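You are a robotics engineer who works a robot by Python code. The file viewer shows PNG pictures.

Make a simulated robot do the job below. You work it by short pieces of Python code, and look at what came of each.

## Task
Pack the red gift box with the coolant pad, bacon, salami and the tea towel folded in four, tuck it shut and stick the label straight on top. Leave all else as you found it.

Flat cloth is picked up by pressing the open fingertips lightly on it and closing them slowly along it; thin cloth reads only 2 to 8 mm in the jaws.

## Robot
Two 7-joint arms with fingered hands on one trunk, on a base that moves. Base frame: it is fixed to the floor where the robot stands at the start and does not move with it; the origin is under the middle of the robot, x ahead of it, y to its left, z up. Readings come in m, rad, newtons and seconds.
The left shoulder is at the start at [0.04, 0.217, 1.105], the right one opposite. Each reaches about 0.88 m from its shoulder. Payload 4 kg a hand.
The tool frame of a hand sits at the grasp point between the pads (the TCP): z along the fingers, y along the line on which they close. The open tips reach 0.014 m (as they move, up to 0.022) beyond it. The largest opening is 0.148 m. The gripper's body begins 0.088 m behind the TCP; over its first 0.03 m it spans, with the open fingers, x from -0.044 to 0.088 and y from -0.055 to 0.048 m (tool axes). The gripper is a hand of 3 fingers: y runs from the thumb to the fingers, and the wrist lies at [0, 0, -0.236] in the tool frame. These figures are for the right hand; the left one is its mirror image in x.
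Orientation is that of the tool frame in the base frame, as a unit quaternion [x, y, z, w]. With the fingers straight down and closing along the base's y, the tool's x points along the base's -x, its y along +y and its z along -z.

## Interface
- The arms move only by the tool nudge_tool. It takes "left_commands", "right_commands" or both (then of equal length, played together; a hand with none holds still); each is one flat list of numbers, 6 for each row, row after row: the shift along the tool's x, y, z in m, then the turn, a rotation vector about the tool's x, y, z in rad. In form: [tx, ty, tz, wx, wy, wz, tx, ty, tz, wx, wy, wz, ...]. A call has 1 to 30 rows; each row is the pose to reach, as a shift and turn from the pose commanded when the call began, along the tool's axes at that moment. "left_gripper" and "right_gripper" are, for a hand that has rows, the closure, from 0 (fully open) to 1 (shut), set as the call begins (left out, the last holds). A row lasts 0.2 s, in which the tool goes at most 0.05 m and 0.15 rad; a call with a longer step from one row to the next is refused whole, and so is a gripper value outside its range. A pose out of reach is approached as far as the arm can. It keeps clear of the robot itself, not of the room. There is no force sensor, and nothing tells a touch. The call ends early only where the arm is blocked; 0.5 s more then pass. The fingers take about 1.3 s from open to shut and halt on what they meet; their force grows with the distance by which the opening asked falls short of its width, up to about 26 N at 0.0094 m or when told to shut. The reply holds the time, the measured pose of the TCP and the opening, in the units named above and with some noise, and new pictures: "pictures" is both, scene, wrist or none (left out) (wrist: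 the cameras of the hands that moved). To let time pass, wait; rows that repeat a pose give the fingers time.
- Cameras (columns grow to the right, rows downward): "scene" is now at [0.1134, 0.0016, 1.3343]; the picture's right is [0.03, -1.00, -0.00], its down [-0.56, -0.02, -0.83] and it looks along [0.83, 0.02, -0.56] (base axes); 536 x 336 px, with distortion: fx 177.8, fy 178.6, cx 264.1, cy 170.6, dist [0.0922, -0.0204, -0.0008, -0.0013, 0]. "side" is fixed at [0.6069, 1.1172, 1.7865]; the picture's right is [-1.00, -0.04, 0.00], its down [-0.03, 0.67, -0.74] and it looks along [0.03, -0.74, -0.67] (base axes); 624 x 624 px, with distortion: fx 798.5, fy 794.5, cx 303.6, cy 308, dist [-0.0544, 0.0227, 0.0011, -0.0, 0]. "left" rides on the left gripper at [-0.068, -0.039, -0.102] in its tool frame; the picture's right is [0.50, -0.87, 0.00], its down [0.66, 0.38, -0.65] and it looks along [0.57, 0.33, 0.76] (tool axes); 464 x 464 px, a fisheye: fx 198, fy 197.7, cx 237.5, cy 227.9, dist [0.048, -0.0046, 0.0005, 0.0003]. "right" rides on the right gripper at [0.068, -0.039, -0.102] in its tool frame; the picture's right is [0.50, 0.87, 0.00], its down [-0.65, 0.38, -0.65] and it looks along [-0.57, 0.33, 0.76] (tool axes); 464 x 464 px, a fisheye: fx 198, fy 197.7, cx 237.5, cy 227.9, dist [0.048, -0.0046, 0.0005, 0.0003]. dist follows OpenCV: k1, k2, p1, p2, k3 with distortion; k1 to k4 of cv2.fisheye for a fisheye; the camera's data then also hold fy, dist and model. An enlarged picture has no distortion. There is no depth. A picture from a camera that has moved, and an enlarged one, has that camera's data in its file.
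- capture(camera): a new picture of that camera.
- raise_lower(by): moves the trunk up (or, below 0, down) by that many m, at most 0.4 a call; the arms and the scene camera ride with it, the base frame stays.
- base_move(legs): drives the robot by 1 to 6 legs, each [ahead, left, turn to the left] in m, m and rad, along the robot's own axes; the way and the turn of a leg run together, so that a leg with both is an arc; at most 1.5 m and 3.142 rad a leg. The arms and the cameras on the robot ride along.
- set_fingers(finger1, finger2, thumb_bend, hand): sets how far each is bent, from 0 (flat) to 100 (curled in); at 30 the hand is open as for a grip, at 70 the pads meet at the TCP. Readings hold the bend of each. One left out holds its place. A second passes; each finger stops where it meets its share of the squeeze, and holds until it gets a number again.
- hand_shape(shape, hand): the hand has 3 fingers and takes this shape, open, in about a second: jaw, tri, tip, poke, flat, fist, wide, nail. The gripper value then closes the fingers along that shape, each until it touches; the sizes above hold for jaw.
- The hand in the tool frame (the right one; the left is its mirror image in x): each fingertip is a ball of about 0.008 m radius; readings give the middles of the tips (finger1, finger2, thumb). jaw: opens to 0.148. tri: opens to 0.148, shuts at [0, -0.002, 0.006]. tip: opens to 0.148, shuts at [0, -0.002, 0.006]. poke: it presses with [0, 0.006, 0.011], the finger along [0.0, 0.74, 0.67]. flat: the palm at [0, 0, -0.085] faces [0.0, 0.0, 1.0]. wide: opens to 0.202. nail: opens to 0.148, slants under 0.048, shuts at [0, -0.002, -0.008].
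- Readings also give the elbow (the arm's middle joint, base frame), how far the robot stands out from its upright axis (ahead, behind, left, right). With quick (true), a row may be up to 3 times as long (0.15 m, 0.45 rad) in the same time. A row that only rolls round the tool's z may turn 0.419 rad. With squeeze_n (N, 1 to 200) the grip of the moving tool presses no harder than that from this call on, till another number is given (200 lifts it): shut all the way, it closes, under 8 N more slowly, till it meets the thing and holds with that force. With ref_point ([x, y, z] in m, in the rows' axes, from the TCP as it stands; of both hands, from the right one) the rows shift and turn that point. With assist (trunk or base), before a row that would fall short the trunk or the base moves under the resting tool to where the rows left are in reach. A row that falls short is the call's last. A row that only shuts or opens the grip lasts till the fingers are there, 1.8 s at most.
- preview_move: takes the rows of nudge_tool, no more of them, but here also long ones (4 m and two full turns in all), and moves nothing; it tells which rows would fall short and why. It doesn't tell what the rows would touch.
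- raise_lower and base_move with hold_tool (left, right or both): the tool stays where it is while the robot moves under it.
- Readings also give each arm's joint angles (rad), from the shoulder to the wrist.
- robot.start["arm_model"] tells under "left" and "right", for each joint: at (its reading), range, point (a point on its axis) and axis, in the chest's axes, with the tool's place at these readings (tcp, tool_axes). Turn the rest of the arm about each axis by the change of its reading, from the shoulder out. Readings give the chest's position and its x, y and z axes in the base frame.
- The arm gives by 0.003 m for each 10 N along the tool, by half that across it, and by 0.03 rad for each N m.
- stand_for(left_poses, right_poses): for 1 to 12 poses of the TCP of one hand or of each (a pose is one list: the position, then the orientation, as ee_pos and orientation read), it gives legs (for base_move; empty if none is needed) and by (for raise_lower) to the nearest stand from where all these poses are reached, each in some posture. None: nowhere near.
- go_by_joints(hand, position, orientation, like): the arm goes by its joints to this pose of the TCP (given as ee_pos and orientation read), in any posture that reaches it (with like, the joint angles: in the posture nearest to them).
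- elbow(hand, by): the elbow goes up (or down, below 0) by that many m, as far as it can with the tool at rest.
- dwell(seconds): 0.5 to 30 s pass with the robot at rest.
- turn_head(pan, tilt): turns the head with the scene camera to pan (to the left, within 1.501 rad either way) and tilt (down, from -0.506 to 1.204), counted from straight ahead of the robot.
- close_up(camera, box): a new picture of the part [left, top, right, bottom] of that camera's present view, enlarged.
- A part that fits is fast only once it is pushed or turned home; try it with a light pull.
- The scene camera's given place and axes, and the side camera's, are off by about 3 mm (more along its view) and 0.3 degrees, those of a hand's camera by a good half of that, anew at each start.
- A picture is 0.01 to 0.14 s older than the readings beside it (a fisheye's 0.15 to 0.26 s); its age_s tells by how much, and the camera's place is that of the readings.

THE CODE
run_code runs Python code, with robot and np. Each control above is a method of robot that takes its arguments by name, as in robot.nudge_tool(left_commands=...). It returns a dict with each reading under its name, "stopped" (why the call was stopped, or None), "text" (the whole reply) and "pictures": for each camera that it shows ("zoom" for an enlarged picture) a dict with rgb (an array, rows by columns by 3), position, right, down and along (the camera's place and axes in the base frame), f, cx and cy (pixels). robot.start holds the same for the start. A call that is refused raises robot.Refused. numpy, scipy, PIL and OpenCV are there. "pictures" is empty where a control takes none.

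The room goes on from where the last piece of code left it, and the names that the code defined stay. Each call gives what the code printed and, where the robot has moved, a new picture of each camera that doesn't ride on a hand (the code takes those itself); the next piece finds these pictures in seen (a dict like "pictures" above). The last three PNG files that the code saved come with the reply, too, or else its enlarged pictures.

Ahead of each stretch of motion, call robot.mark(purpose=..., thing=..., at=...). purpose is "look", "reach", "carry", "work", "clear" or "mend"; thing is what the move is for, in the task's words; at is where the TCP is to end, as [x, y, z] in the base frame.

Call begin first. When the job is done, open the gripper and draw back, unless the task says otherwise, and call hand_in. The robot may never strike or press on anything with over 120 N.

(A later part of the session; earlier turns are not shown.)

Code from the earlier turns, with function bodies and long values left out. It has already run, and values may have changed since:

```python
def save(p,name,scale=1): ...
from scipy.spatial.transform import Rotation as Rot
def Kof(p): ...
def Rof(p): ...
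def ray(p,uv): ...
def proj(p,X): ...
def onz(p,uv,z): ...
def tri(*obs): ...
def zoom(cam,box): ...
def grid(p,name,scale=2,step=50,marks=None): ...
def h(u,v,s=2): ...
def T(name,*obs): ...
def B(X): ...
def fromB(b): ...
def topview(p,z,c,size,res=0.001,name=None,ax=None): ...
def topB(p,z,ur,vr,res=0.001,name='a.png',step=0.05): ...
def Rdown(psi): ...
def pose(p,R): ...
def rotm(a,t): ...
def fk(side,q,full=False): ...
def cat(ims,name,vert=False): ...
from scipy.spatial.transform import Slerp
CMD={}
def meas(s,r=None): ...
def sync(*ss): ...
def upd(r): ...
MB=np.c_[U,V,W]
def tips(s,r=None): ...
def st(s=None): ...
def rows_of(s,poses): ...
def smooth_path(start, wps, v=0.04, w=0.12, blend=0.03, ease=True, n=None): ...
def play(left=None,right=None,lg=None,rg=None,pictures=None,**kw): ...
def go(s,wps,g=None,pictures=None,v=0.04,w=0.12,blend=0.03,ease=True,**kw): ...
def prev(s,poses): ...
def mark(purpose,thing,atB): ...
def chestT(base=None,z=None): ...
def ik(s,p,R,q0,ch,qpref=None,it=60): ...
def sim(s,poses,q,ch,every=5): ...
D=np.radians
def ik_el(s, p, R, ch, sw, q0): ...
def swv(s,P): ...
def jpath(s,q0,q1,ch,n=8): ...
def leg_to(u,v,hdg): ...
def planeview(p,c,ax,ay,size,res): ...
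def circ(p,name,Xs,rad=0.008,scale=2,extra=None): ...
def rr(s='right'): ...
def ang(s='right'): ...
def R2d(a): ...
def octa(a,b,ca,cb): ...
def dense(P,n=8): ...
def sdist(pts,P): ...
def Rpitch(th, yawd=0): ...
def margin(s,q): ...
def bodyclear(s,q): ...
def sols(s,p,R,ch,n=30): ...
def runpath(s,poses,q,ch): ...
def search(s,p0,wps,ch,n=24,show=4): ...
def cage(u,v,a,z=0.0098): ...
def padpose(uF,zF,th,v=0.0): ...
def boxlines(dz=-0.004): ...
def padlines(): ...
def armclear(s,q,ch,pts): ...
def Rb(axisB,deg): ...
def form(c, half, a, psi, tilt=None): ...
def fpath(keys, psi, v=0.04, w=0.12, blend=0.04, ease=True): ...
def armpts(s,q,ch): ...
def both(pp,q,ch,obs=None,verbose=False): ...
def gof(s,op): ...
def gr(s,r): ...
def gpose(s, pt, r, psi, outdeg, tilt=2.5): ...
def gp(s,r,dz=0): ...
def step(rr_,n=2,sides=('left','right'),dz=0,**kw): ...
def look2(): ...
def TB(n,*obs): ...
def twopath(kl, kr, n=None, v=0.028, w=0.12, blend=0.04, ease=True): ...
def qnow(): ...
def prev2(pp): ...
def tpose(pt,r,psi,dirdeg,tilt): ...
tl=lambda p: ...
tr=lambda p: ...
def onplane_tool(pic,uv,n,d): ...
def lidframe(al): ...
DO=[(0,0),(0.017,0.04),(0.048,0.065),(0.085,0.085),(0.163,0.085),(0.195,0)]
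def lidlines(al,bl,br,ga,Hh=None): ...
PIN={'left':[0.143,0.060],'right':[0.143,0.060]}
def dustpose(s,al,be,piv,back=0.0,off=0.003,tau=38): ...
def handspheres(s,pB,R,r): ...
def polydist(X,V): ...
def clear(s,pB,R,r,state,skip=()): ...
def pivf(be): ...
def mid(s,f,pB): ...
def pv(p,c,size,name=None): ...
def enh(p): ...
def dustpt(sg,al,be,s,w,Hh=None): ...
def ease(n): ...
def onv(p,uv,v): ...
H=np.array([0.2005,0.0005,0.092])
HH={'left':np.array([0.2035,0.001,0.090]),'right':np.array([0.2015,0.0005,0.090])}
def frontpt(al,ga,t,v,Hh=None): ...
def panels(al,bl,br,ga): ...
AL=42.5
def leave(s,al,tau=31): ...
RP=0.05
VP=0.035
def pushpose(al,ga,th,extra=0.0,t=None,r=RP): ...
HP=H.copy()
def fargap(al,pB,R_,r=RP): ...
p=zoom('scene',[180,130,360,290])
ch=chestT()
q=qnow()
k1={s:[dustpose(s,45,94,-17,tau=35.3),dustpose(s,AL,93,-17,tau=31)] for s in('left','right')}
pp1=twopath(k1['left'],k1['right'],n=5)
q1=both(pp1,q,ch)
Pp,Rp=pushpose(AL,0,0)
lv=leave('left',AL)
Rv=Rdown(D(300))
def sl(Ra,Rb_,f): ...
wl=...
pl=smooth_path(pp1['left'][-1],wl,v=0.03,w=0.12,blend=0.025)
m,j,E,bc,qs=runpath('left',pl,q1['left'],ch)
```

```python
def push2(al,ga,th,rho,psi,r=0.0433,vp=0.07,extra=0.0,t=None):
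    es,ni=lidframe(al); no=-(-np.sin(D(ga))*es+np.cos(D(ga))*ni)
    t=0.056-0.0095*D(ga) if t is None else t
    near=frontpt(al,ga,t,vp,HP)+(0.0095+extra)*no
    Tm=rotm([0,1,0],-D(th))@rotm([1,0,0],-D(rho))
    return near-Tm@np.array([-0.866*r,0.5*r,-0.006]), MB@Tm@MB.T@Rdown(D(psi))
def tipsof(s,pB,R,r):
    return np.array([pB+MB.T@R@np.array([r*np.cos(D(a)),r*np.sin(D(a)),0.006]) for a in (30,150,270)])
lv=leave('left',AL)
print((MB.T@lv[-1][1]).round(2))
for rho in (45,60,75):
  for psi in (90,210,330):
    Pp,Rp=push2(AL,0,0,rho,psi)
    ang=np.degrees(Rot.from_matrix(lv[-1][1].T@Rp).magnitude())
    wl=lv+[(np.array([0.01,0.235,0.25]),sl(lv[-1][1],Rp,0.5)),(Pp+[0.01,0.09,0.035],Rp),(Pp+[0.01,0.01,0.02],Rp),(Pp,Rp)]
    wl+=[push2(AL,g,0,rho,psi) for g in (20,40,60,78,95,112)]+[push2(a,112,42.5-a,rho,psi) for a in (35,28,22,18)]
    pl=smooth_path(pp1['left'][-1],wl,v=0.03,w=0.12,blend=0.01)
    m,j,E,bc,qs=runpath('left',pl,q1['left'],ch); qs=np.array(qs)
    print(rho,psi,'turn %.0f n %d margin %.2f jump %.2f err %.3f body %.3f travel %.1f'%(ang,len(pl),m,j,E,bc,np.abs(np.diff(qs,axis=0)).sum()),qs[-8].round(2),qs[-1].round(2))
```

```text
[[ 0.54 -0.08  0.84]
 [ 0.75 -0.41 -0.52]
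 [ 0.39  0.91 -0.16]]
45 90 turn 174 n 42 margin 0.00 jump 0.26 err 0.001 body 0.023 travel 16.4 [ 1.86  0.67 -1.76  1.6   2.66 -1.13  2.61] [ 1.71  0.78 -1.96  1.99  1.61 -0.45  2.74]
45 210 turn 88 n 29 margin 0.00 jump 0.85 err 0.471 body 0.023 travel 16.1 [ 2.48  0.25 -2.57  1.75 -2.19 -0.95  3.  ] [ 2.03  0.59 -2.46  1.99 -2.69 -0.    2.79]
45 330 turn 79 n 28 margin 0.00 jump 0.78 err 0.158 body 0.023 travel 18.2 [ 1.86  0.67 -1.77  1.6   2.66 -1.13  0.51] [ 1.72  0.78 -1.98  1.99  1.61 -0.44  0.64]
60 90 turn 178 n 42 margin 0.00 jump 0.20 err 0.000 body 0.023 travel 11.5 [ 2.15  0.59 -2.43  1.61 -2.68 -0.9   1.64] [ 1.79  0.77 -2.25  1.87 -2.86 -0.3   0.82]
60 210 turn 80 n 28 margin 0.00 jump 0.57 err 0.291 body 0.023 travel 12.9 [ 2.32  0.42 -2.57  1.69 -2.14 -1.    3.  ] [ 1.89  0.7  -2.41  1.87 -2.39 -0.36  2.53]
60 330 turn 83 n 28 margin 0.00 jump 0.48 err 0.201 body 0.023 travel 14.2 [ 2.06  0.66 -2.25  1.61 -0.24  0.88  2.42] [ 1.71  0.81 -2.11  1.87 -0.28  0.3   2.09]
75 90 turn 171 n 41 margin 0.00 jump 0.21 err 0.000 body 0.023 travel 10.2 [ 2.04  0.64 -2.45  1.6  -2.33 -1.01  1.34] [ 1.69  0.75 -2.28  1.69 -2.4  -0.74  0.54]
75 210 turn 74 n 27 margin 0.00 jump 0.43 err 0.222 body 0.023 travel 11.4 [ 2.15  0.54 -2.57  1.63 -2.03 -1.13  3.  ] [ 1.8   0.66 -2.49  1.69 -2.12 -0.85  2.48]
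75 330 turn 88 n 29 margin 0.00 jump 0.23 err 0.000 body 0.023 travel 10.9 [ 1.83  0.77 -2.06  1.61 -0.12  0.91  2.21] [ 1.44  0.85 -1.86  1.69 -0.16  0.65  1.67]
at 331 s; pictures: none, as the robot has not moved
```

```python
def pushR(al,ga,th,psi=60,extra=0.0,t=None,r=RP,vp=-0.035):
    es,ni=lidframe(al); no=-(-np.sin(D(ga))*es+np.cos(D(ga))*ni)
    t=0.056-0.0095*D(ga) if t is None else t
    near=frontpt(al,ga,t,vp,HP)+(0.0095+extra)*no
    Tm=rotm([0,1,0],-D(th))
    return near-Tm@np.array([-r/2,0,-0.006]), MB@Tm@MB.T@Rdown(D(psi))
lvr=leave('right',AL)
print((MB.T@lvr[-1][1]).round(2))
for psi in (60,180,300):
  for vp in (-0.035,-0.06):
    Pp,Rp=pushR(AL,0,0,psi,vp=vp)
    ang=np.degrees(Rot.from_matrix(lvr[-1][1].T@Rp).magnitude())
    wl=lvr+[(np.array([0.005,-0.235,0.25]),sl(lvr[-1][1],Rp,0.35)),(np.array([0.025,-0.17,0.33]),sl(lvr[-1][1],Rp,0.75)),(Pp+[0.005,-0.01,0.035],Rp),(Pp,Rp)]
    wl+=[pushR(AL,g,0,psi,vp=vp) for g in (20,40,60,78,95,112)]+[pushR(a,112,42.5-a,psi,vp=vp) for a in (35,28,22,18)]
    pl=smooth_path(pp1['right'][-1],wl,v=0.03,w=0.12,blend=0.01)
    m,j,E,bc,qs=runpath('right',pl,q1['right'],ch); qs=np.array(qs)
    print(psi,vp,'turn %.0f n %d margin %.2f jump %.2f err %.3f body %.3f travel %.1f'%(ang,len(pl),m,j,E,bc,np.abs(np.diff(qs,axis=0)).sum()),qs[-10].round(2),qs[-1].round(2))
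    if psi==60 and vp==-0.035:
        for x,qq in zip(pl,qs): print('    ',B(x[0]).round(3),qq.round(2))
```

```text
[[-0.54 -0.08  0.84]
 [ 0.75  0.41  0.52]
 [-0.39  0.91 -0.16]]
60 -0.035 turn 81 n 27 margin 0.11 jump 0.43 err 0.000 body 0.027 travel 14.3 [ 1.96  0.27 -1.6   1.32  2.65 -2.14  0.77] [ 1.62  0.37 -1.68  1.99  1.72 -1.81  1.18]
     [ 0.04  -0.142  0.145] [ 0.48  0.81 -0.91  2.35  0.08 -1.17  0.98]
     [ 0.022 -0.145  0.149] [ 0.47  0.9  -0.91  2.39  0.07 -1.04  0.97]
     [ 0.009 -0.159  0.155] [ 0.45  1.02 -0.9   2.4   0.03 -0.85  0.98]
     [ 0.005 -0.187  0.163] [ 0.42  1.15 -0.85  2.38 -0.02 -0.65  1.01]
     [ 0.002 -0.208  0.174] [ 0.46  1.26 -0.85  2.37  0.04 -0.54  1.  ]
     [ 0.003 -0.215  0.194] [ 0.74  1.32 -1.01  2.4   0.44 -0.62  0.82]
     [ 0.004 -0.222  0.213] [ 0.98  1.35 -1.1   2.41  0.86 -0.74  0.61]
     [ 0.004 -0.229  0.233] [ 1.17  1.33 -1.12  2.38  1.24 -0.92  0.48]
     [ 0.006 -0.233  0.252] [ 1.32  1.28 -1.13  2.32  1.54 -1.13  0.44]
     [ 0.01  -0.22   0.268] [ 1.47  1.17 -1.15  2.26  1.75 -1.38  0.52]
     [ 0.014 -0.206  0.285] [ 1.6   1.06 -1.19  2.17  1.93 -1.57  0.59]
     [ 0.018 -0.193  0.302] [ 1.72  0.95 -1.25  2.06  2.1  -1.73  0.66]
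     [ 0.022 -0.179  0.318] [ 1.82  0.84 -1.32  1.93  2.26 -1.86  0.7 ]
     [ 0.027 -0.161  0.329] [ 1.89  0.73 -1.4   1.81  2.38 -1.96  0.73]
     [ 0.032 -0.133  0.325] [ 1.92  0.62 -1.45  1.72  2.44 -2.    0.76]
     [ 0.037 -0.104  0.321] [ 1.94  0.5  -1.5   1.6   2.5  -2.04  0.78]
     [ 0.042 -0.076  0.318] [ 1.95  0.39 -1.55  1.47  2.57 -2.08  0.78]
     [ 0.047 -0.048  0.313] [ 1.96  0.27 -1.6   1.32  2.65 -2.14  0.77]
     [ 0.044 -0.037  0.288] [ 1.91  0.25 -1.6   1.35  2.6  -2.1   0.79]
     [ 0.033 -0.035  0.262] [ 1.87  0.27 -1.6   1.45  2.54 -2.04  0.82]
     [ 0.03  -0.034  0.234] [ 1.82  0.29 -1.59  1.49  2.46 -2.    0.83]
     [ 0.044 -0.034  0.209] [ 1.76  0.27 -1.59  1.45  2.4  -1.99  0.79]
     [ 0.049 -0.034  0.192] [ 1.72  0.29 -1.58  1.52  2.28 -1.94  0.8 ]
     [ 0.038 -0.034  0.174] [ 1.69  0.33 -1.6   1.7   2.1  -1.86  0.91]
     [ 0.03  -0.035  0.154] [ 1.66  0.36 -1.63  1.85  1.92 -1.82  1.03]
     [ 0.025 -0.034  0.139] [ 1.64  0.37 -1.66  1.95  1.78 -1.81  1.13]
     [ 0.023 -0.034  0.132] [ 1.62  0.37 -1.68  1.99  1.72 -1.81  1.18]
60 -0.06 turn 81 n 26 margin 0.11 jump 0.43 err 0.000 body 0.027 travel 14.2 [ 1.96  0.33 -1.59  1.37  2.65 -2.14  0.76] [ 1.6   0.44 -1.65  2.03  1.71 -1.83  1.15]
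180 -0.035 turn 139 n 34 margin 0.00 jump 1.08 err 0.385 body 0.027 travel 23.7 [ 2.33  0.12 -2.32  1.31 -1.1   1.56  0.32] [ 2.28 -0.05 -2.57  1.99 -1.89  0.63  1.81]
180 -0.06 turn 139 n 34 margin 0.00 jump 1.08 err 0.385 body 0.027 travel 23.6 [ 2.34  0.17 -2.34  1.35 -1.11  1.55  0.3 ] [ 2.27  0.03 -2.57  2.03 -1.96  0.67  1.8 ]
300 -0.035 turn 132 n 33 margin 0.00 jump 0.31 err 0.059 body 0.027 travel 17.3 [ 1.9   0.26 -1.5   1.32  2.65 -2.26  2.95] [ 2.07  0.18 -2.26  1.99  1.63 -1.09  3.  ]
300 -0.06 turn 132 n 33 margin 0.00 jump 0.28 err 0.056 body 0.027 travel 16.9 [ 1.9   0.32 -1.5   1.36  2.65 -2.27  2.94] [ 1.98  0.32 -2.14  2.03  1.62 -1.26  3.  ]
at 331 s; pictures: none, as the robot has not moved
```

```python
prev2(pp1)
mark('work','lid of the red gift box',k1['right'][-1][0])
r=play(**pp1)
st()
p=zoom('side',[190,160,430,440]); save(p,'a.png',1)
p=zoom('scene',[180,130,360,290]); save(p,'b.png',1)
```

```text
['every row is in reach', 'left fingertips at the last pose, as now bent (base frame): [[0.627, 0.272, 0.948], [0.636, 0.286, 0.952], [0.632, 0.286, 0.941]]', 'right fingertips at the last pose, as now bent (base frame): [[0.56, 0.03, 0.947], [0.56, 0.013, 0.951], [0.558, 0.015, 0.939]]']
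left tcpB [0.0499 0.1389 0.145 ] err [-0.0021 -0.0011  0.0018] rot [-0.0011  0.0014 -0.0074] w 0.0021 jaw [68.0, 70.0, 70.0] q [1.468, 0.744, -2.173, 2.34, 0.075, -1.688, 2.046] elb [-0.1613  0.4534  0.312 ]
   tips [[0.0525, 0.1265, 0.1449], [0.0587, 0.1428, 0.1488], [0.0536, 0.1405, 0.1386]]
right tcpB [ 0.0482 -0.1382  0.1432] err [-0.0018  0.0003  0.    ] rot [-0.0024 -0.004  -0.0029] w 0.0003 wide [68.0, 71.0, 70.0] q [0.478, 0.752, -0.897, 2.344, 0.077, -1.232, 0.99] elb [-0.2982 -0.4423  0.1169]
   tips [[0.0516, -0.1245, 0.1437], [0.0557, -0.1416, 0.1477], [0.054, -0.1393, 0.1355]]
t 332.8 base [-0.4838  0.0056] -0.1 chest z 1.1621 stopped None
at 333 s; pictures: scene, side, a.png, b.png
```

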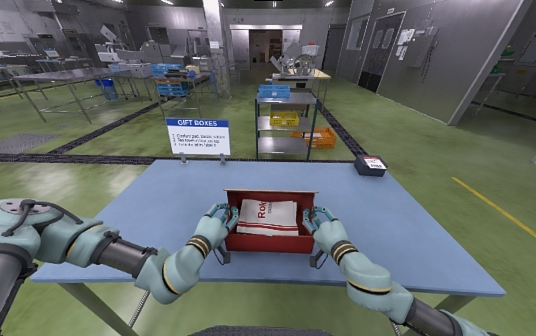

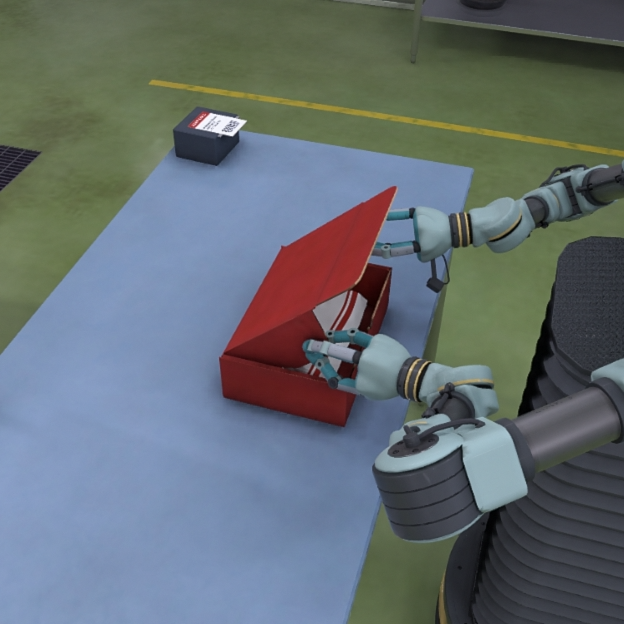

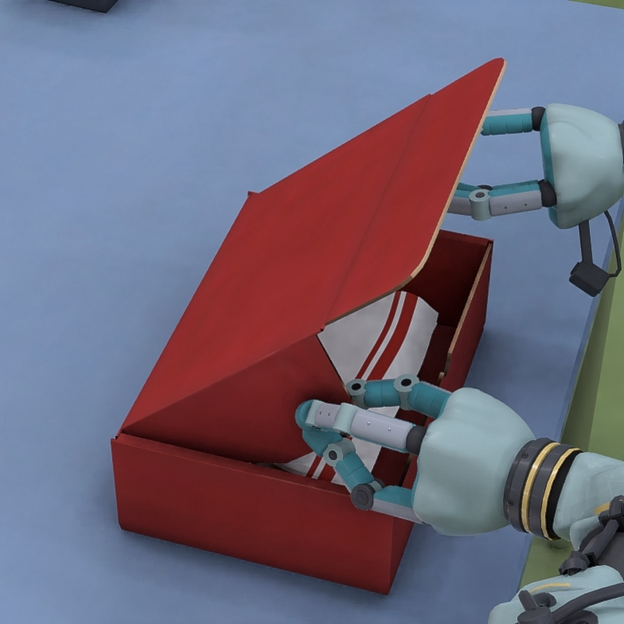

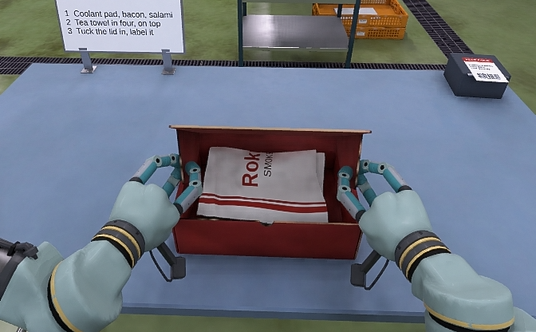

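```python
p=zoom('side',[190,160,430,440]); circ(p,'a.png',[],1,extra=lidlines(AL,93,93,0))
pr=robot.capture(camera='right')['pictures']['right']; circ(pr,'b.png',[],2,extra=lidlines(AL,93,93,0))
lvr=leave('right',AL)
Pp,Rp=pushR(AL,0,0,60,extra=0.006)
wl=lvr[:2]+[(lvr[2][0]+[0,0.005,0.005],sl(lvr[2][1],Rp,0.12)),(np.array([0.012,-0.225,0.25]),sl(lvr[2][1],Rp,0.45)),(np.array([0.035,-0.175,0.325]),sl(lvr[2][1],Rp,0.8)),(Pp+[0.008,-0.02,0.028],Rp),(Pp,Rp)]
pl=smooth_path(CMD['right'],wl,v=0.028,w=0.11,blend=0.025)
q=qnow(); m,j,E,bc,qs=runpath('right',pl,q['right'],ch); print(len(pl),m,j,E,bc)
for i,(x,qq) in enumerate(zip(pl,qs)):
    r=0.026 if i<6 else 0.05
    print(i,B(x[0]).round(3),qq.round(2),clear('right',B(x[0]),x[1],r,(AL,93,91,0)))
prev('right',pl)
```

```text
21 0.09428272050460818 0.3228996159141819 0.00011529557793123 0.02714360948578374
0 [ 0.042 -0.141  0.145] [ 0.48  0.8  -0.9   2.35  0.08 -1.17  0.98] {'dustR': (0.004, 'tip'), 'wallR': (0.013, 'link')}
1 [ 0.025 -0.145  0.148] [ 0.47  0.89 -0.91  2.39  0.08 -1.06  0.97] {'dustR': (0.007, 'tip')}
2 [ 0.011 -0.154  0.155] [ 0.48  1.   -0.91  2.41  0.11 -0.92  0.95] {'dustR': (0.013, 'tip')}
3 [ 0.006 -0.177  0.164] [ 0.56  1.13 -0.93  2.42  0.25 -0.81  0.91] {}
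4 [ 0.003 -0.198  0.175] [ 0.69  1.25 -0.99  2.41  0.45 -0.73  0.81] {}
5 [ 0.004 -0.206  0.191] [ 0.89  1.28 -1.06  2.41  0.77 -0.79  0.67] {}
6 [ 0.006 -0.212  0.208] [ 1.07  1.27 -1.1   2.39  1.1  -0.93  0.56] {}
7 [ 0.009 -0.217  0.225] [ 1.22  1.25 -1.11  2.35  1.38 -1.1   0.5 ] {}
8 [ 0.011 -0.222  0.243] [ 1.35  1.2  -1.13  2.29  1.62 -1.28  0.49] {}
9 [ 0.015 -0.218  0.259] [ 1.48  1.12 -1.16  2.21  1.81 -1.46  0.52] {}
10 [ 0.02  -0.208  0.275] [ 1.59  1.03 -1.21  2.12  1.97 -1.63  0.59] {}
11 [ 0.025 -0.198  0.291] [ 1.7   0.93 -1.26  2.02  2.12 -1.77  0.64] {'front': (0.012, 'tip')}
12 [ 0.029 -0.187  0.307] [ 1.8   0.84 -1.33  1.9   2.26 -1.89  0.67] {}
13 [ 0.034 -0.175  0.32 ] [ 1.87  0.74 -1.4   1.77  2.39 -1.98  0.69] {}
14 [ 0.039 -0.153  0.322] [ 1.91  0.64 -1.45  1.68  2.45 -2.03  0.72] {}
15 [ 0.043 -0.127  0.319] [ 1.92  0.55 -1.49  1.6   2.5  -2.06  0.74] {}
16 [ 0.047 -0.101  0.316] [ 1.93  0.45 -1.53  1.5   2.55 -2.09  0.75] {}
17 [ 0.051 -0.075  0.313] [ 1.94  0.35 -1.56  1.39  2.6  -2.13  0.76] {}
18 [ 0.052 -0.052  0.305] [ 1.93  0.27 -1.59  1.31  2.63 -2.14  0.76] {}
19 [ 0.049 -0.04   0.29 ] [ 1.91  0.25 -1.59  1.33  2.6  -2.12  0.78] {'front': (0.011, 'tip')}
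20 [ 0.046 -0.034  0.283] [ 1.9   0.24 -1.59  1.34  2.58 -2.1   0.79] {'front': (0.005, 'tip')}
every row is in reach
right fingertips at the last pose, as now bent (base frame): [[0.574, 0.131, 1.079], [0.584, 0.117, 1.081], [0.572, 0.115, 1.08]]
at 333 s; pictures: scene, side, a.png, b.png
```

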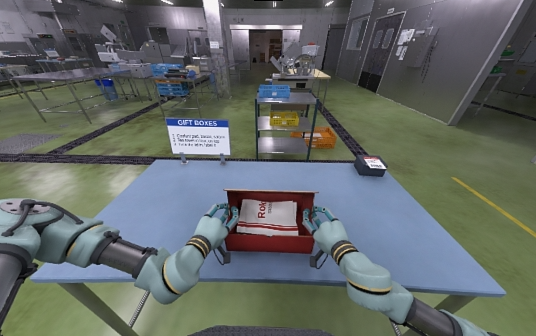

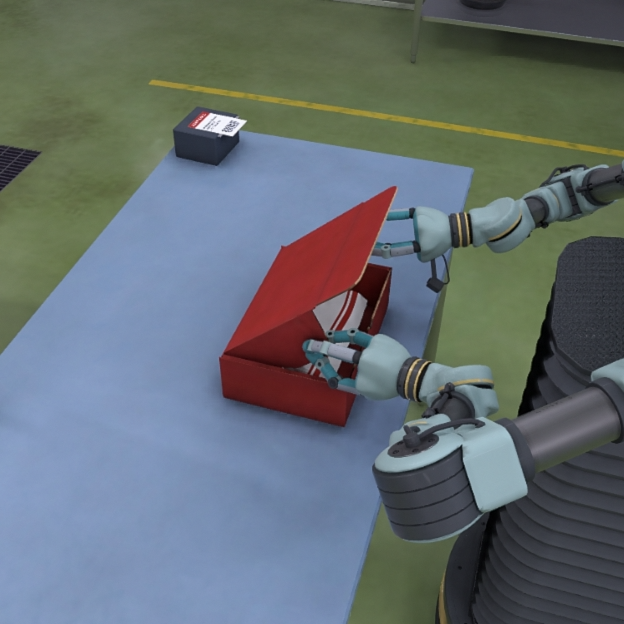

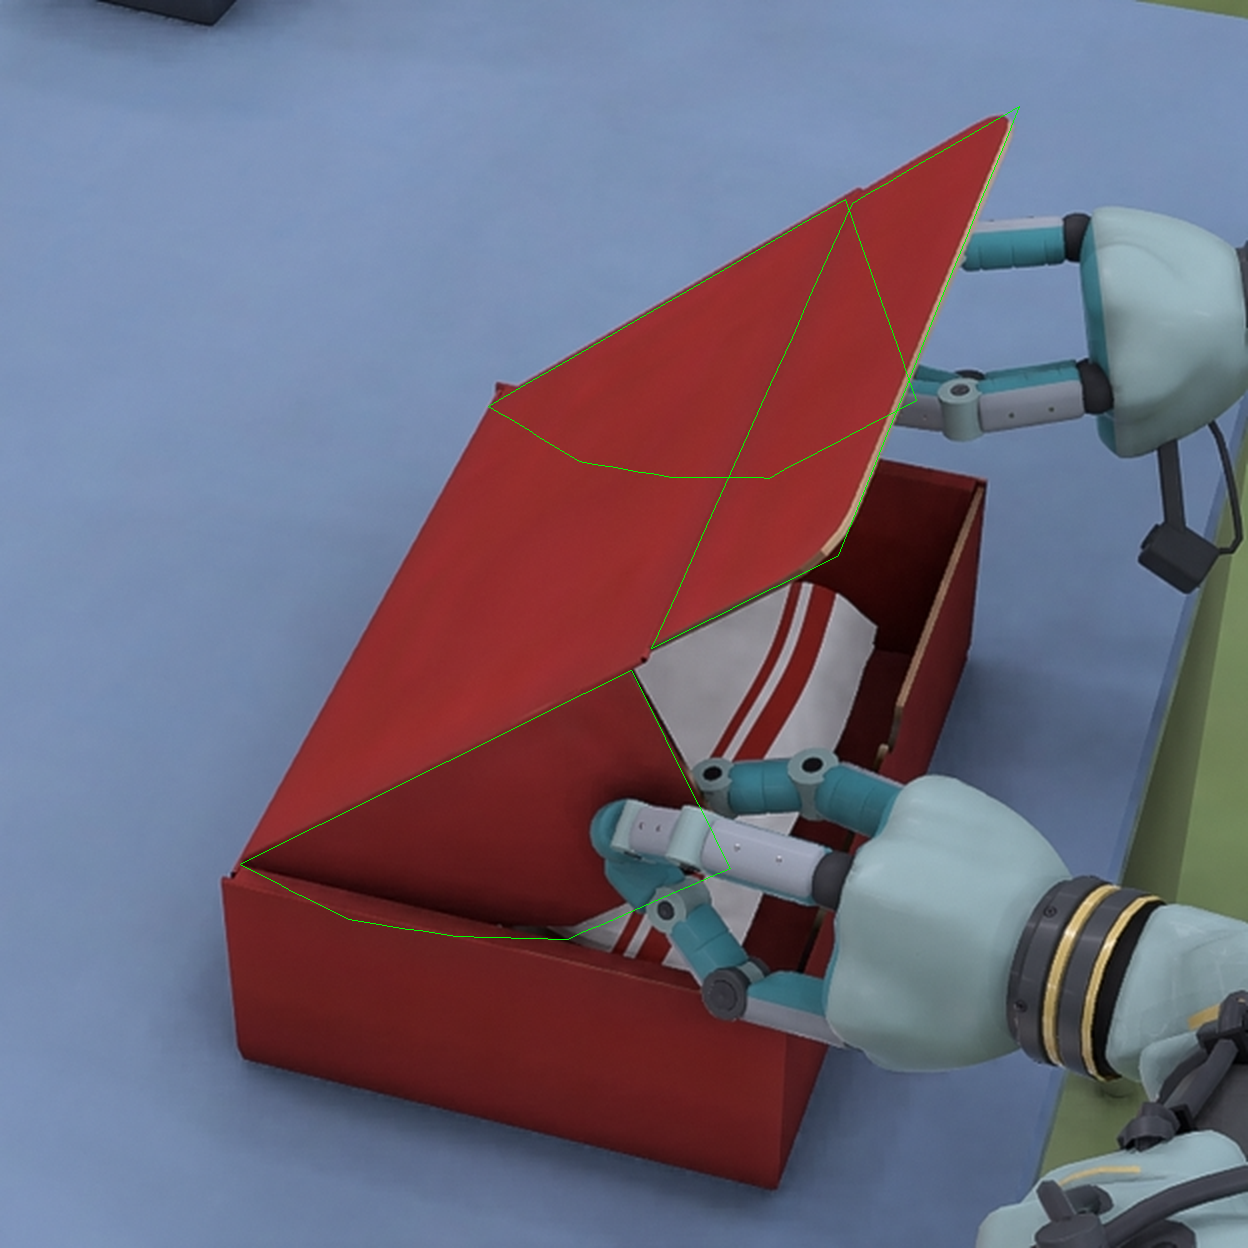

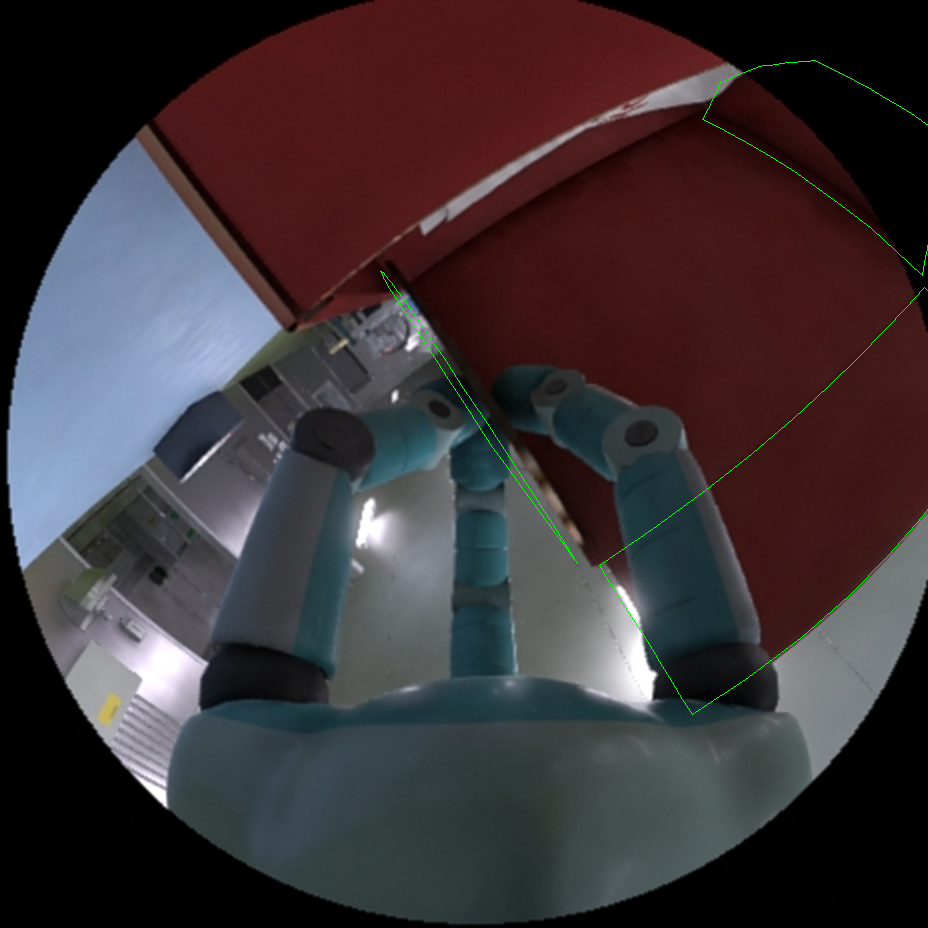

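```python
for r_ in (0.04,0.05):
    print(r_,clear('right',B(CMD['right'][0]),CMD['right'][1],r_,(AL,93,91,0)))
    for i,x in enumerate(pl[:12]): print('  ',i,clear('right',B(x[0]),x[1],r_,(AL,93,91,0)))
print(gr('right',0.05),gr('right',0.026))
for ga in (0,20,40,60,78,95,112):
    p_,R_=pushR(AL,ga,0,60); print(ga,p_.round(3),clear('right',p_,R_,0.05,(AL,93,91,ga)))
print('left leave')
for ga in (70,78,85):
    print(ga,clear('left',B(CMD['left'][0]),CMD['left'][1],0.0095,(AL,93,91,ga)),clear('left',B(CMD['left'][0]),CMD['left'][1],0.026,(AL,93,91,ga)))
    for x in smooth_path(CMD['left'],leave('left',AL),v=0.02): print('    ',B(x[0]).round(3),clear('left',B(x[0]),x[1],0.026,(AL,91,91,ga)))
```

```text
0.04 {'dustR': (0.008, 'tip'), 'wallR': (0.004, 'link'), 'wallRi': (0.008, 'tip')}
   0 {'dustR': (0.012, 'tip'), 'wallR': (0.007, 'link'), 'wallRi': (0.011, 'tip')}
   1 {'dustR': (0.014, 'tip'), 'wallR': (0.012, 'tip')}
   2 {}
   3 {}
   4 {}
   5 {}
   6 {}
   7 {}
   8 {}
   9 {}
   10 {}
   11 {}
0.05 {'wallR': (0.002, 'tip'), 'wallRi': (0.008, 'tip')}
   0 {'wallR': (0.005, 'tip'), 'wallRi': (0.011, 'tip')}
   1 {'wallR': (0.01, 'tip')}
   2 {}
   3 {}
   4 {}
   5 {}
   6 {}
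   7 {}
   8 {}
   9 {}
   10 {}
   11 {'front': (0.012, 'tip')}
0.5866336633663367 0.8242574257425743
0 [ 0.042 -0.034  0.279] {'front': (-0.002, 'tip')}
20 [ 0.032 -0.034  0.263] {'front': (-0.001, 'tip')}
40 [ 0.028 -0.034  0.245] {'front': (-0.001, 'tip')}
60 [ 0.031 -0.034  0.229] {'front': (-0.002, 'tip'), 'lid': (0.005, 'tip')}
78 [ 0.037 -0.034  0.217] {'front': (-0.002, 'tip'), 'lid': (-0.0, 'tip')}
95 [ 0.045 -0.034  0.208] {'front': (-0.001, 'tip'), 'lid': (-0.001, 'tip')}
112 [ 0.055 -0.034  0.202] {'front': (-0.002, 'tip'), 'lid': (0.001, 'tip')}
left leave
70 {'dustL': (-0.005, 'tip'), 'wallL': (0.014, 'link')} {'dustL': (0.005, 'tip'), 'wallL': (0.01, 'link'), 'wallLi': (0.013, 'link')}
     [0.047 0.142 0.144] {'dustL': (0.004, 'tip'), 'wallL': (0.012, 'link')}
     [0.035 0.145 0.147] {'dustL': (0.007, 'tip')}
     [0.021 0.149 0.15 ] {'dustL': (0.007, 'tip')}
     [0.013 0.159 0.154] {'dustL': (0.011, 'tip')}
     [0.009 0.174 0.159] {}
     [0.006 0.19  0.163] {}
     [0.005 0.202 0.166] {}
     [0.004 0.207 0.168] {}
78 {'dustL': (-0.005, 'tip'), 'front': (0.01, 'link'), 'wallL': (0.014, 'link')} {'dustL': (0.005, 'tip'), 'front': (0.01, 'link'), 'wallL': (0.01, 'link'), 'wallLi': (0.013, 'link')}
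     [0.047 0.142 0.144] {'dustL': (0.004, 'tip'), 'front': (0.01, 'link'), 'wallL': (0.012, 'link')}
     [0.035 0.145 0.147] {'dustL': (0.007, 'tip'), 'front': (0.011, 'link')}
     [0.021 0.149 0.15 ] {'dustL': (0.007, 'tip'), 'front': (0.01, 'link')}
     [0.013 0.159 0.154] {'dustL': (0.011, 'tip'), 'front': (0.008, 'link')}
     [0.009 0.174 0.159] {'front': (0.009, 'link')}
     [0.006 0.19  0.163] {}
     [0.005 0.202 0.166] {}
     [0.004 0.207 0.168] {}
85 {'dustL': (-0.005, 'tip'), 'front': (0.004, 'link'), 'wallL': (0.014, 'link')} {'dustL': (0.005, 'tip'), 'front': (0.004, 'link'), 'wallL': (0.01, 'link'), 'wallLi': (0.013, 'link')}
     [0.047 0.142 0.144] {'dustL': (0.004, 'tip'), 'front': (0.004, 'link'), 'wallL': (0.012, 'link')}
     [0.035 0.145 0.147] {'dustL': (0.007, 'tip'), 'front': (0.004, 'link')}
     [0.021 0.149 0.15 ] {'dustL': (0.007, 'tip'), 'front': (0.004, 'link')}
     [0.013 0.159 0.154] {'dustL': (0.011, 'tip'), 'front': (0.003, 'link')}
     [0.009 0.174 0.159] {'front': (0.005, 'link')}
     [0.006 0.19  0.163] {}
     [0.005 0.202 0.166] {}
     [0.004 0.207 0.168] {}
at 333 s; pictures: none, as the robot has not moved
```

```python
p0=CMD['right']; first=(p0[0]*0.75+pl[0][0]*0.25,sl(p0[1],pl[0][1],0.25))
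mark('reach','front flap of the lid',Pp)
r=play(right=[first]+pl,rg=gr('right',0.05),pictures='wrist')
st()
p=zoom('side',[190,130,460,440]); circ(p,'a.png',[],0.75,extra=lidlines(AL,93,91,0))
pr=robot.capture(camera='right')['pictures']['right']; circ(pr,'b.png',[],2,extra=lidlines(AL,93,91,0))
p=zoom('scene',[180,130,360,290]); save(p,'c.png',1.5)
```

```text
left tcpB [0.0501 0.1405 0.1445] err [-0.0019  0.0005  0.0013] rot [-0.0009  0.0024 -0.0041] w 0.0021 jaw [68.0, 70.0, 70.0] q [1.47, 0.745, -2.173, 2.344, 0.079, -1.689, 2.042] elb [-0.163   0.4528  0.3138]
   tips [[0.0527, 0.1281, 0.1443], [0.0588, 0.1444, 0.1483], [0.0544, 0.1416, 0.139]]
right tcpB [ 0.0442 -0.0332  0.2829] err [-0.0023  0.0013 -0.0002] rot [0.     0.     0.0036] w 0.0833 wide [48.0, 47.0, 47.0] q [1.915, 0.248, -1.6, 1.368, 2.588, -2.08, 0.796] elb [-0.1017 -0.2693  0.4794]
   tips [[0.0199, 0.0099, 0.2763], [0.0942, -0.033, 0.2766], [0.0189, -0.0765, 0.2772]]
t 338.3 base [-0.4839  0.0056] -0.1 chest z 1.163 stopped None
at 338 s; pictures: scene, side, a.png, b.png, c.png
```

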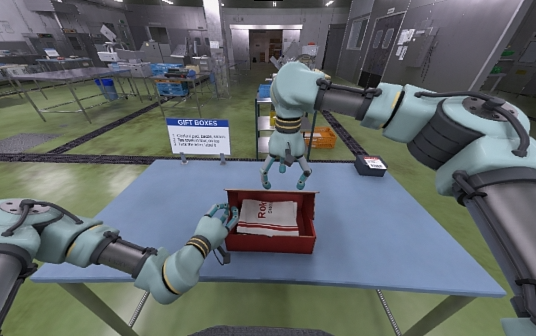

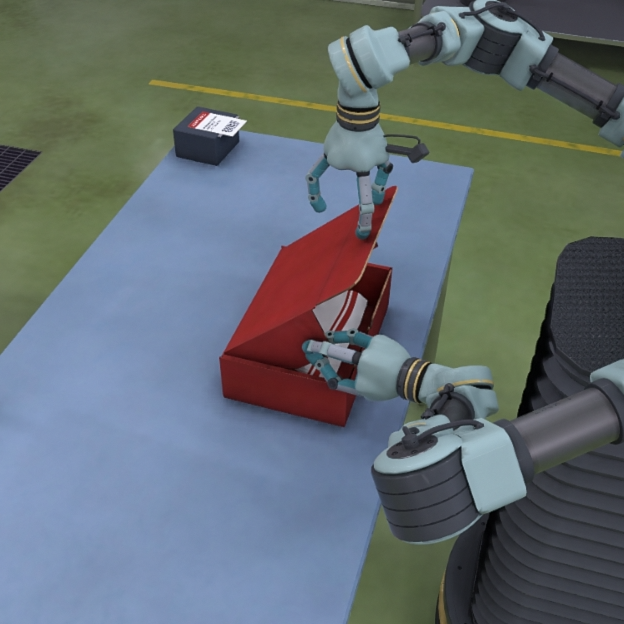

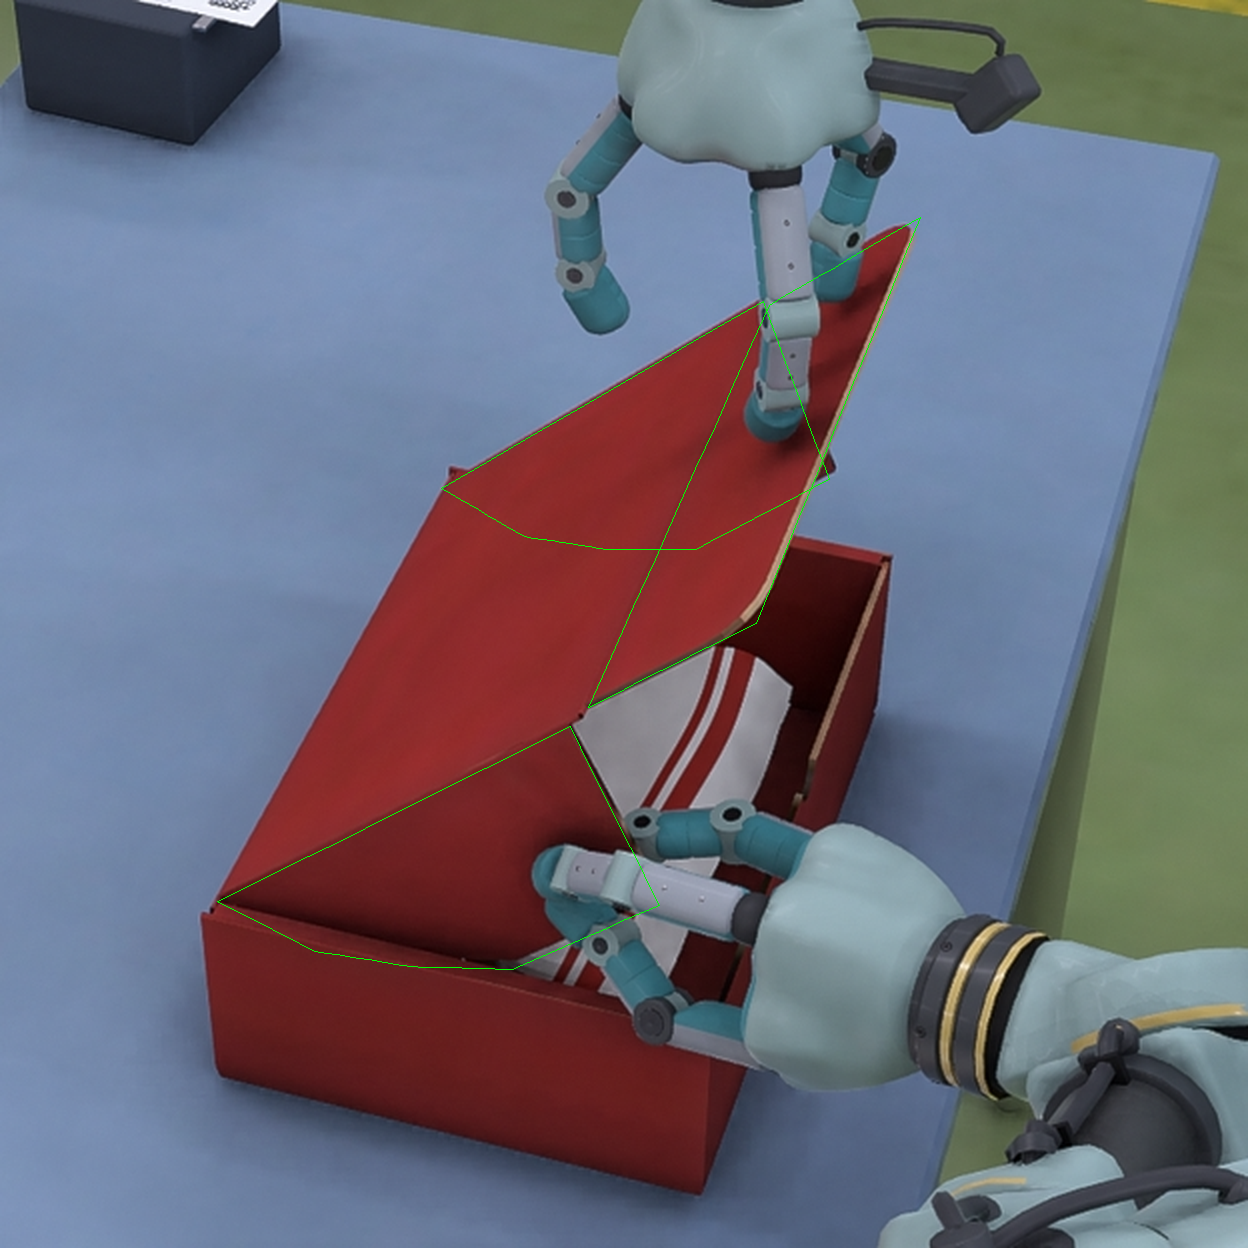

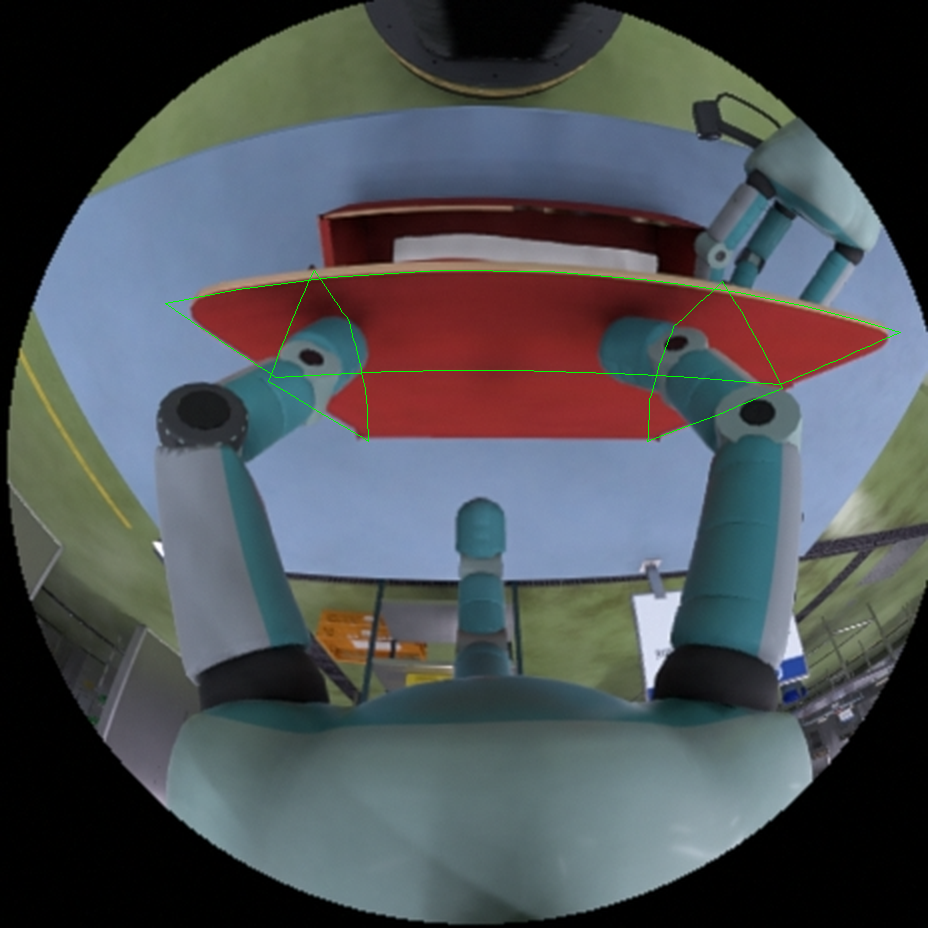

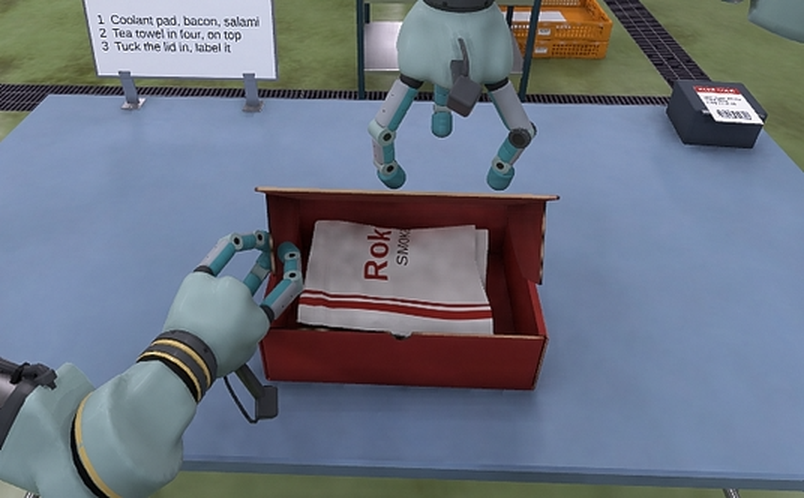

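```python
gs=-6+84*ease(10)
pl=[(fromB(pushR(AL,g,0,60)[0]),pushR(AL,g,0,60)[1]) for g in gs]
print([B(x[0]).round(3) for x in pl[:3]],B(CMD['right'][0]))
mark('work','front flap of the lid',B(pl[-1][0]))
r=play(right=pl)
st()
def views(state,hand='right'):
    p=zoom('side',[190,160,430,440]); circ(p,'a.png',[],0.75,extra=lidlines(*state))
    pr=robot.capture(camera=hand)['pictures'][hand]; circ(pr,'b.png',[],2,extra=lidlines(*state))
    p=zoom('scene',[200,150,340,270]); save(p,'c.png',1.5)
views((AL,93,91,78))
```

```text
[array([ 0.044, -0.034,  0.28 ]), array([ 0.039, -0.034,  0.275]), array([ 0.034, -0.035,  0.267])] [ 0.0465 -0.0345  0.2831]
left tcpB [0.0488 0.1403 0.1425] err [-0.0032  0.0003 -0.0007] rot [ 0.0066 -0.0012 -0.0044] w 0.0018 jaw [68.0, 71.0, 70.0] q [1.471, 0.745, -2.175, 2.344, 0.086, -1.684, 2.039] elb [-0.1604  0.4494  0.3106]
   tips [[0.0511, 0.1272, 0.1376], [0.0557, 0.1442, 0.1453], [0.0544, 0.1421, 0.1344]]
right tcpB [ 0.035  -0.0331  0.2198] err [-0.0017  0.0014  0.0033] rot [-0.0062  0.0112  0.0017] w 0.0836 wide [47.0, 47.0, 47.0] q [1.791, 0.29, -1.585, 1.499, 2.44, -1.986, 0.824] elb [-0.0944 -0.2873  0.4336]
   tips [[0.0096, 0.0102, 0.2143], [0.085, -0.0328, 0.2132], [0.0097, -0.0765, 0.2138]]
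t 340.6 base [-0.4839  0.0056] -0.1 chest z 1.1591 stopped None
at 341 s; pictures: scene, side, a.png, b.png, c.png
```

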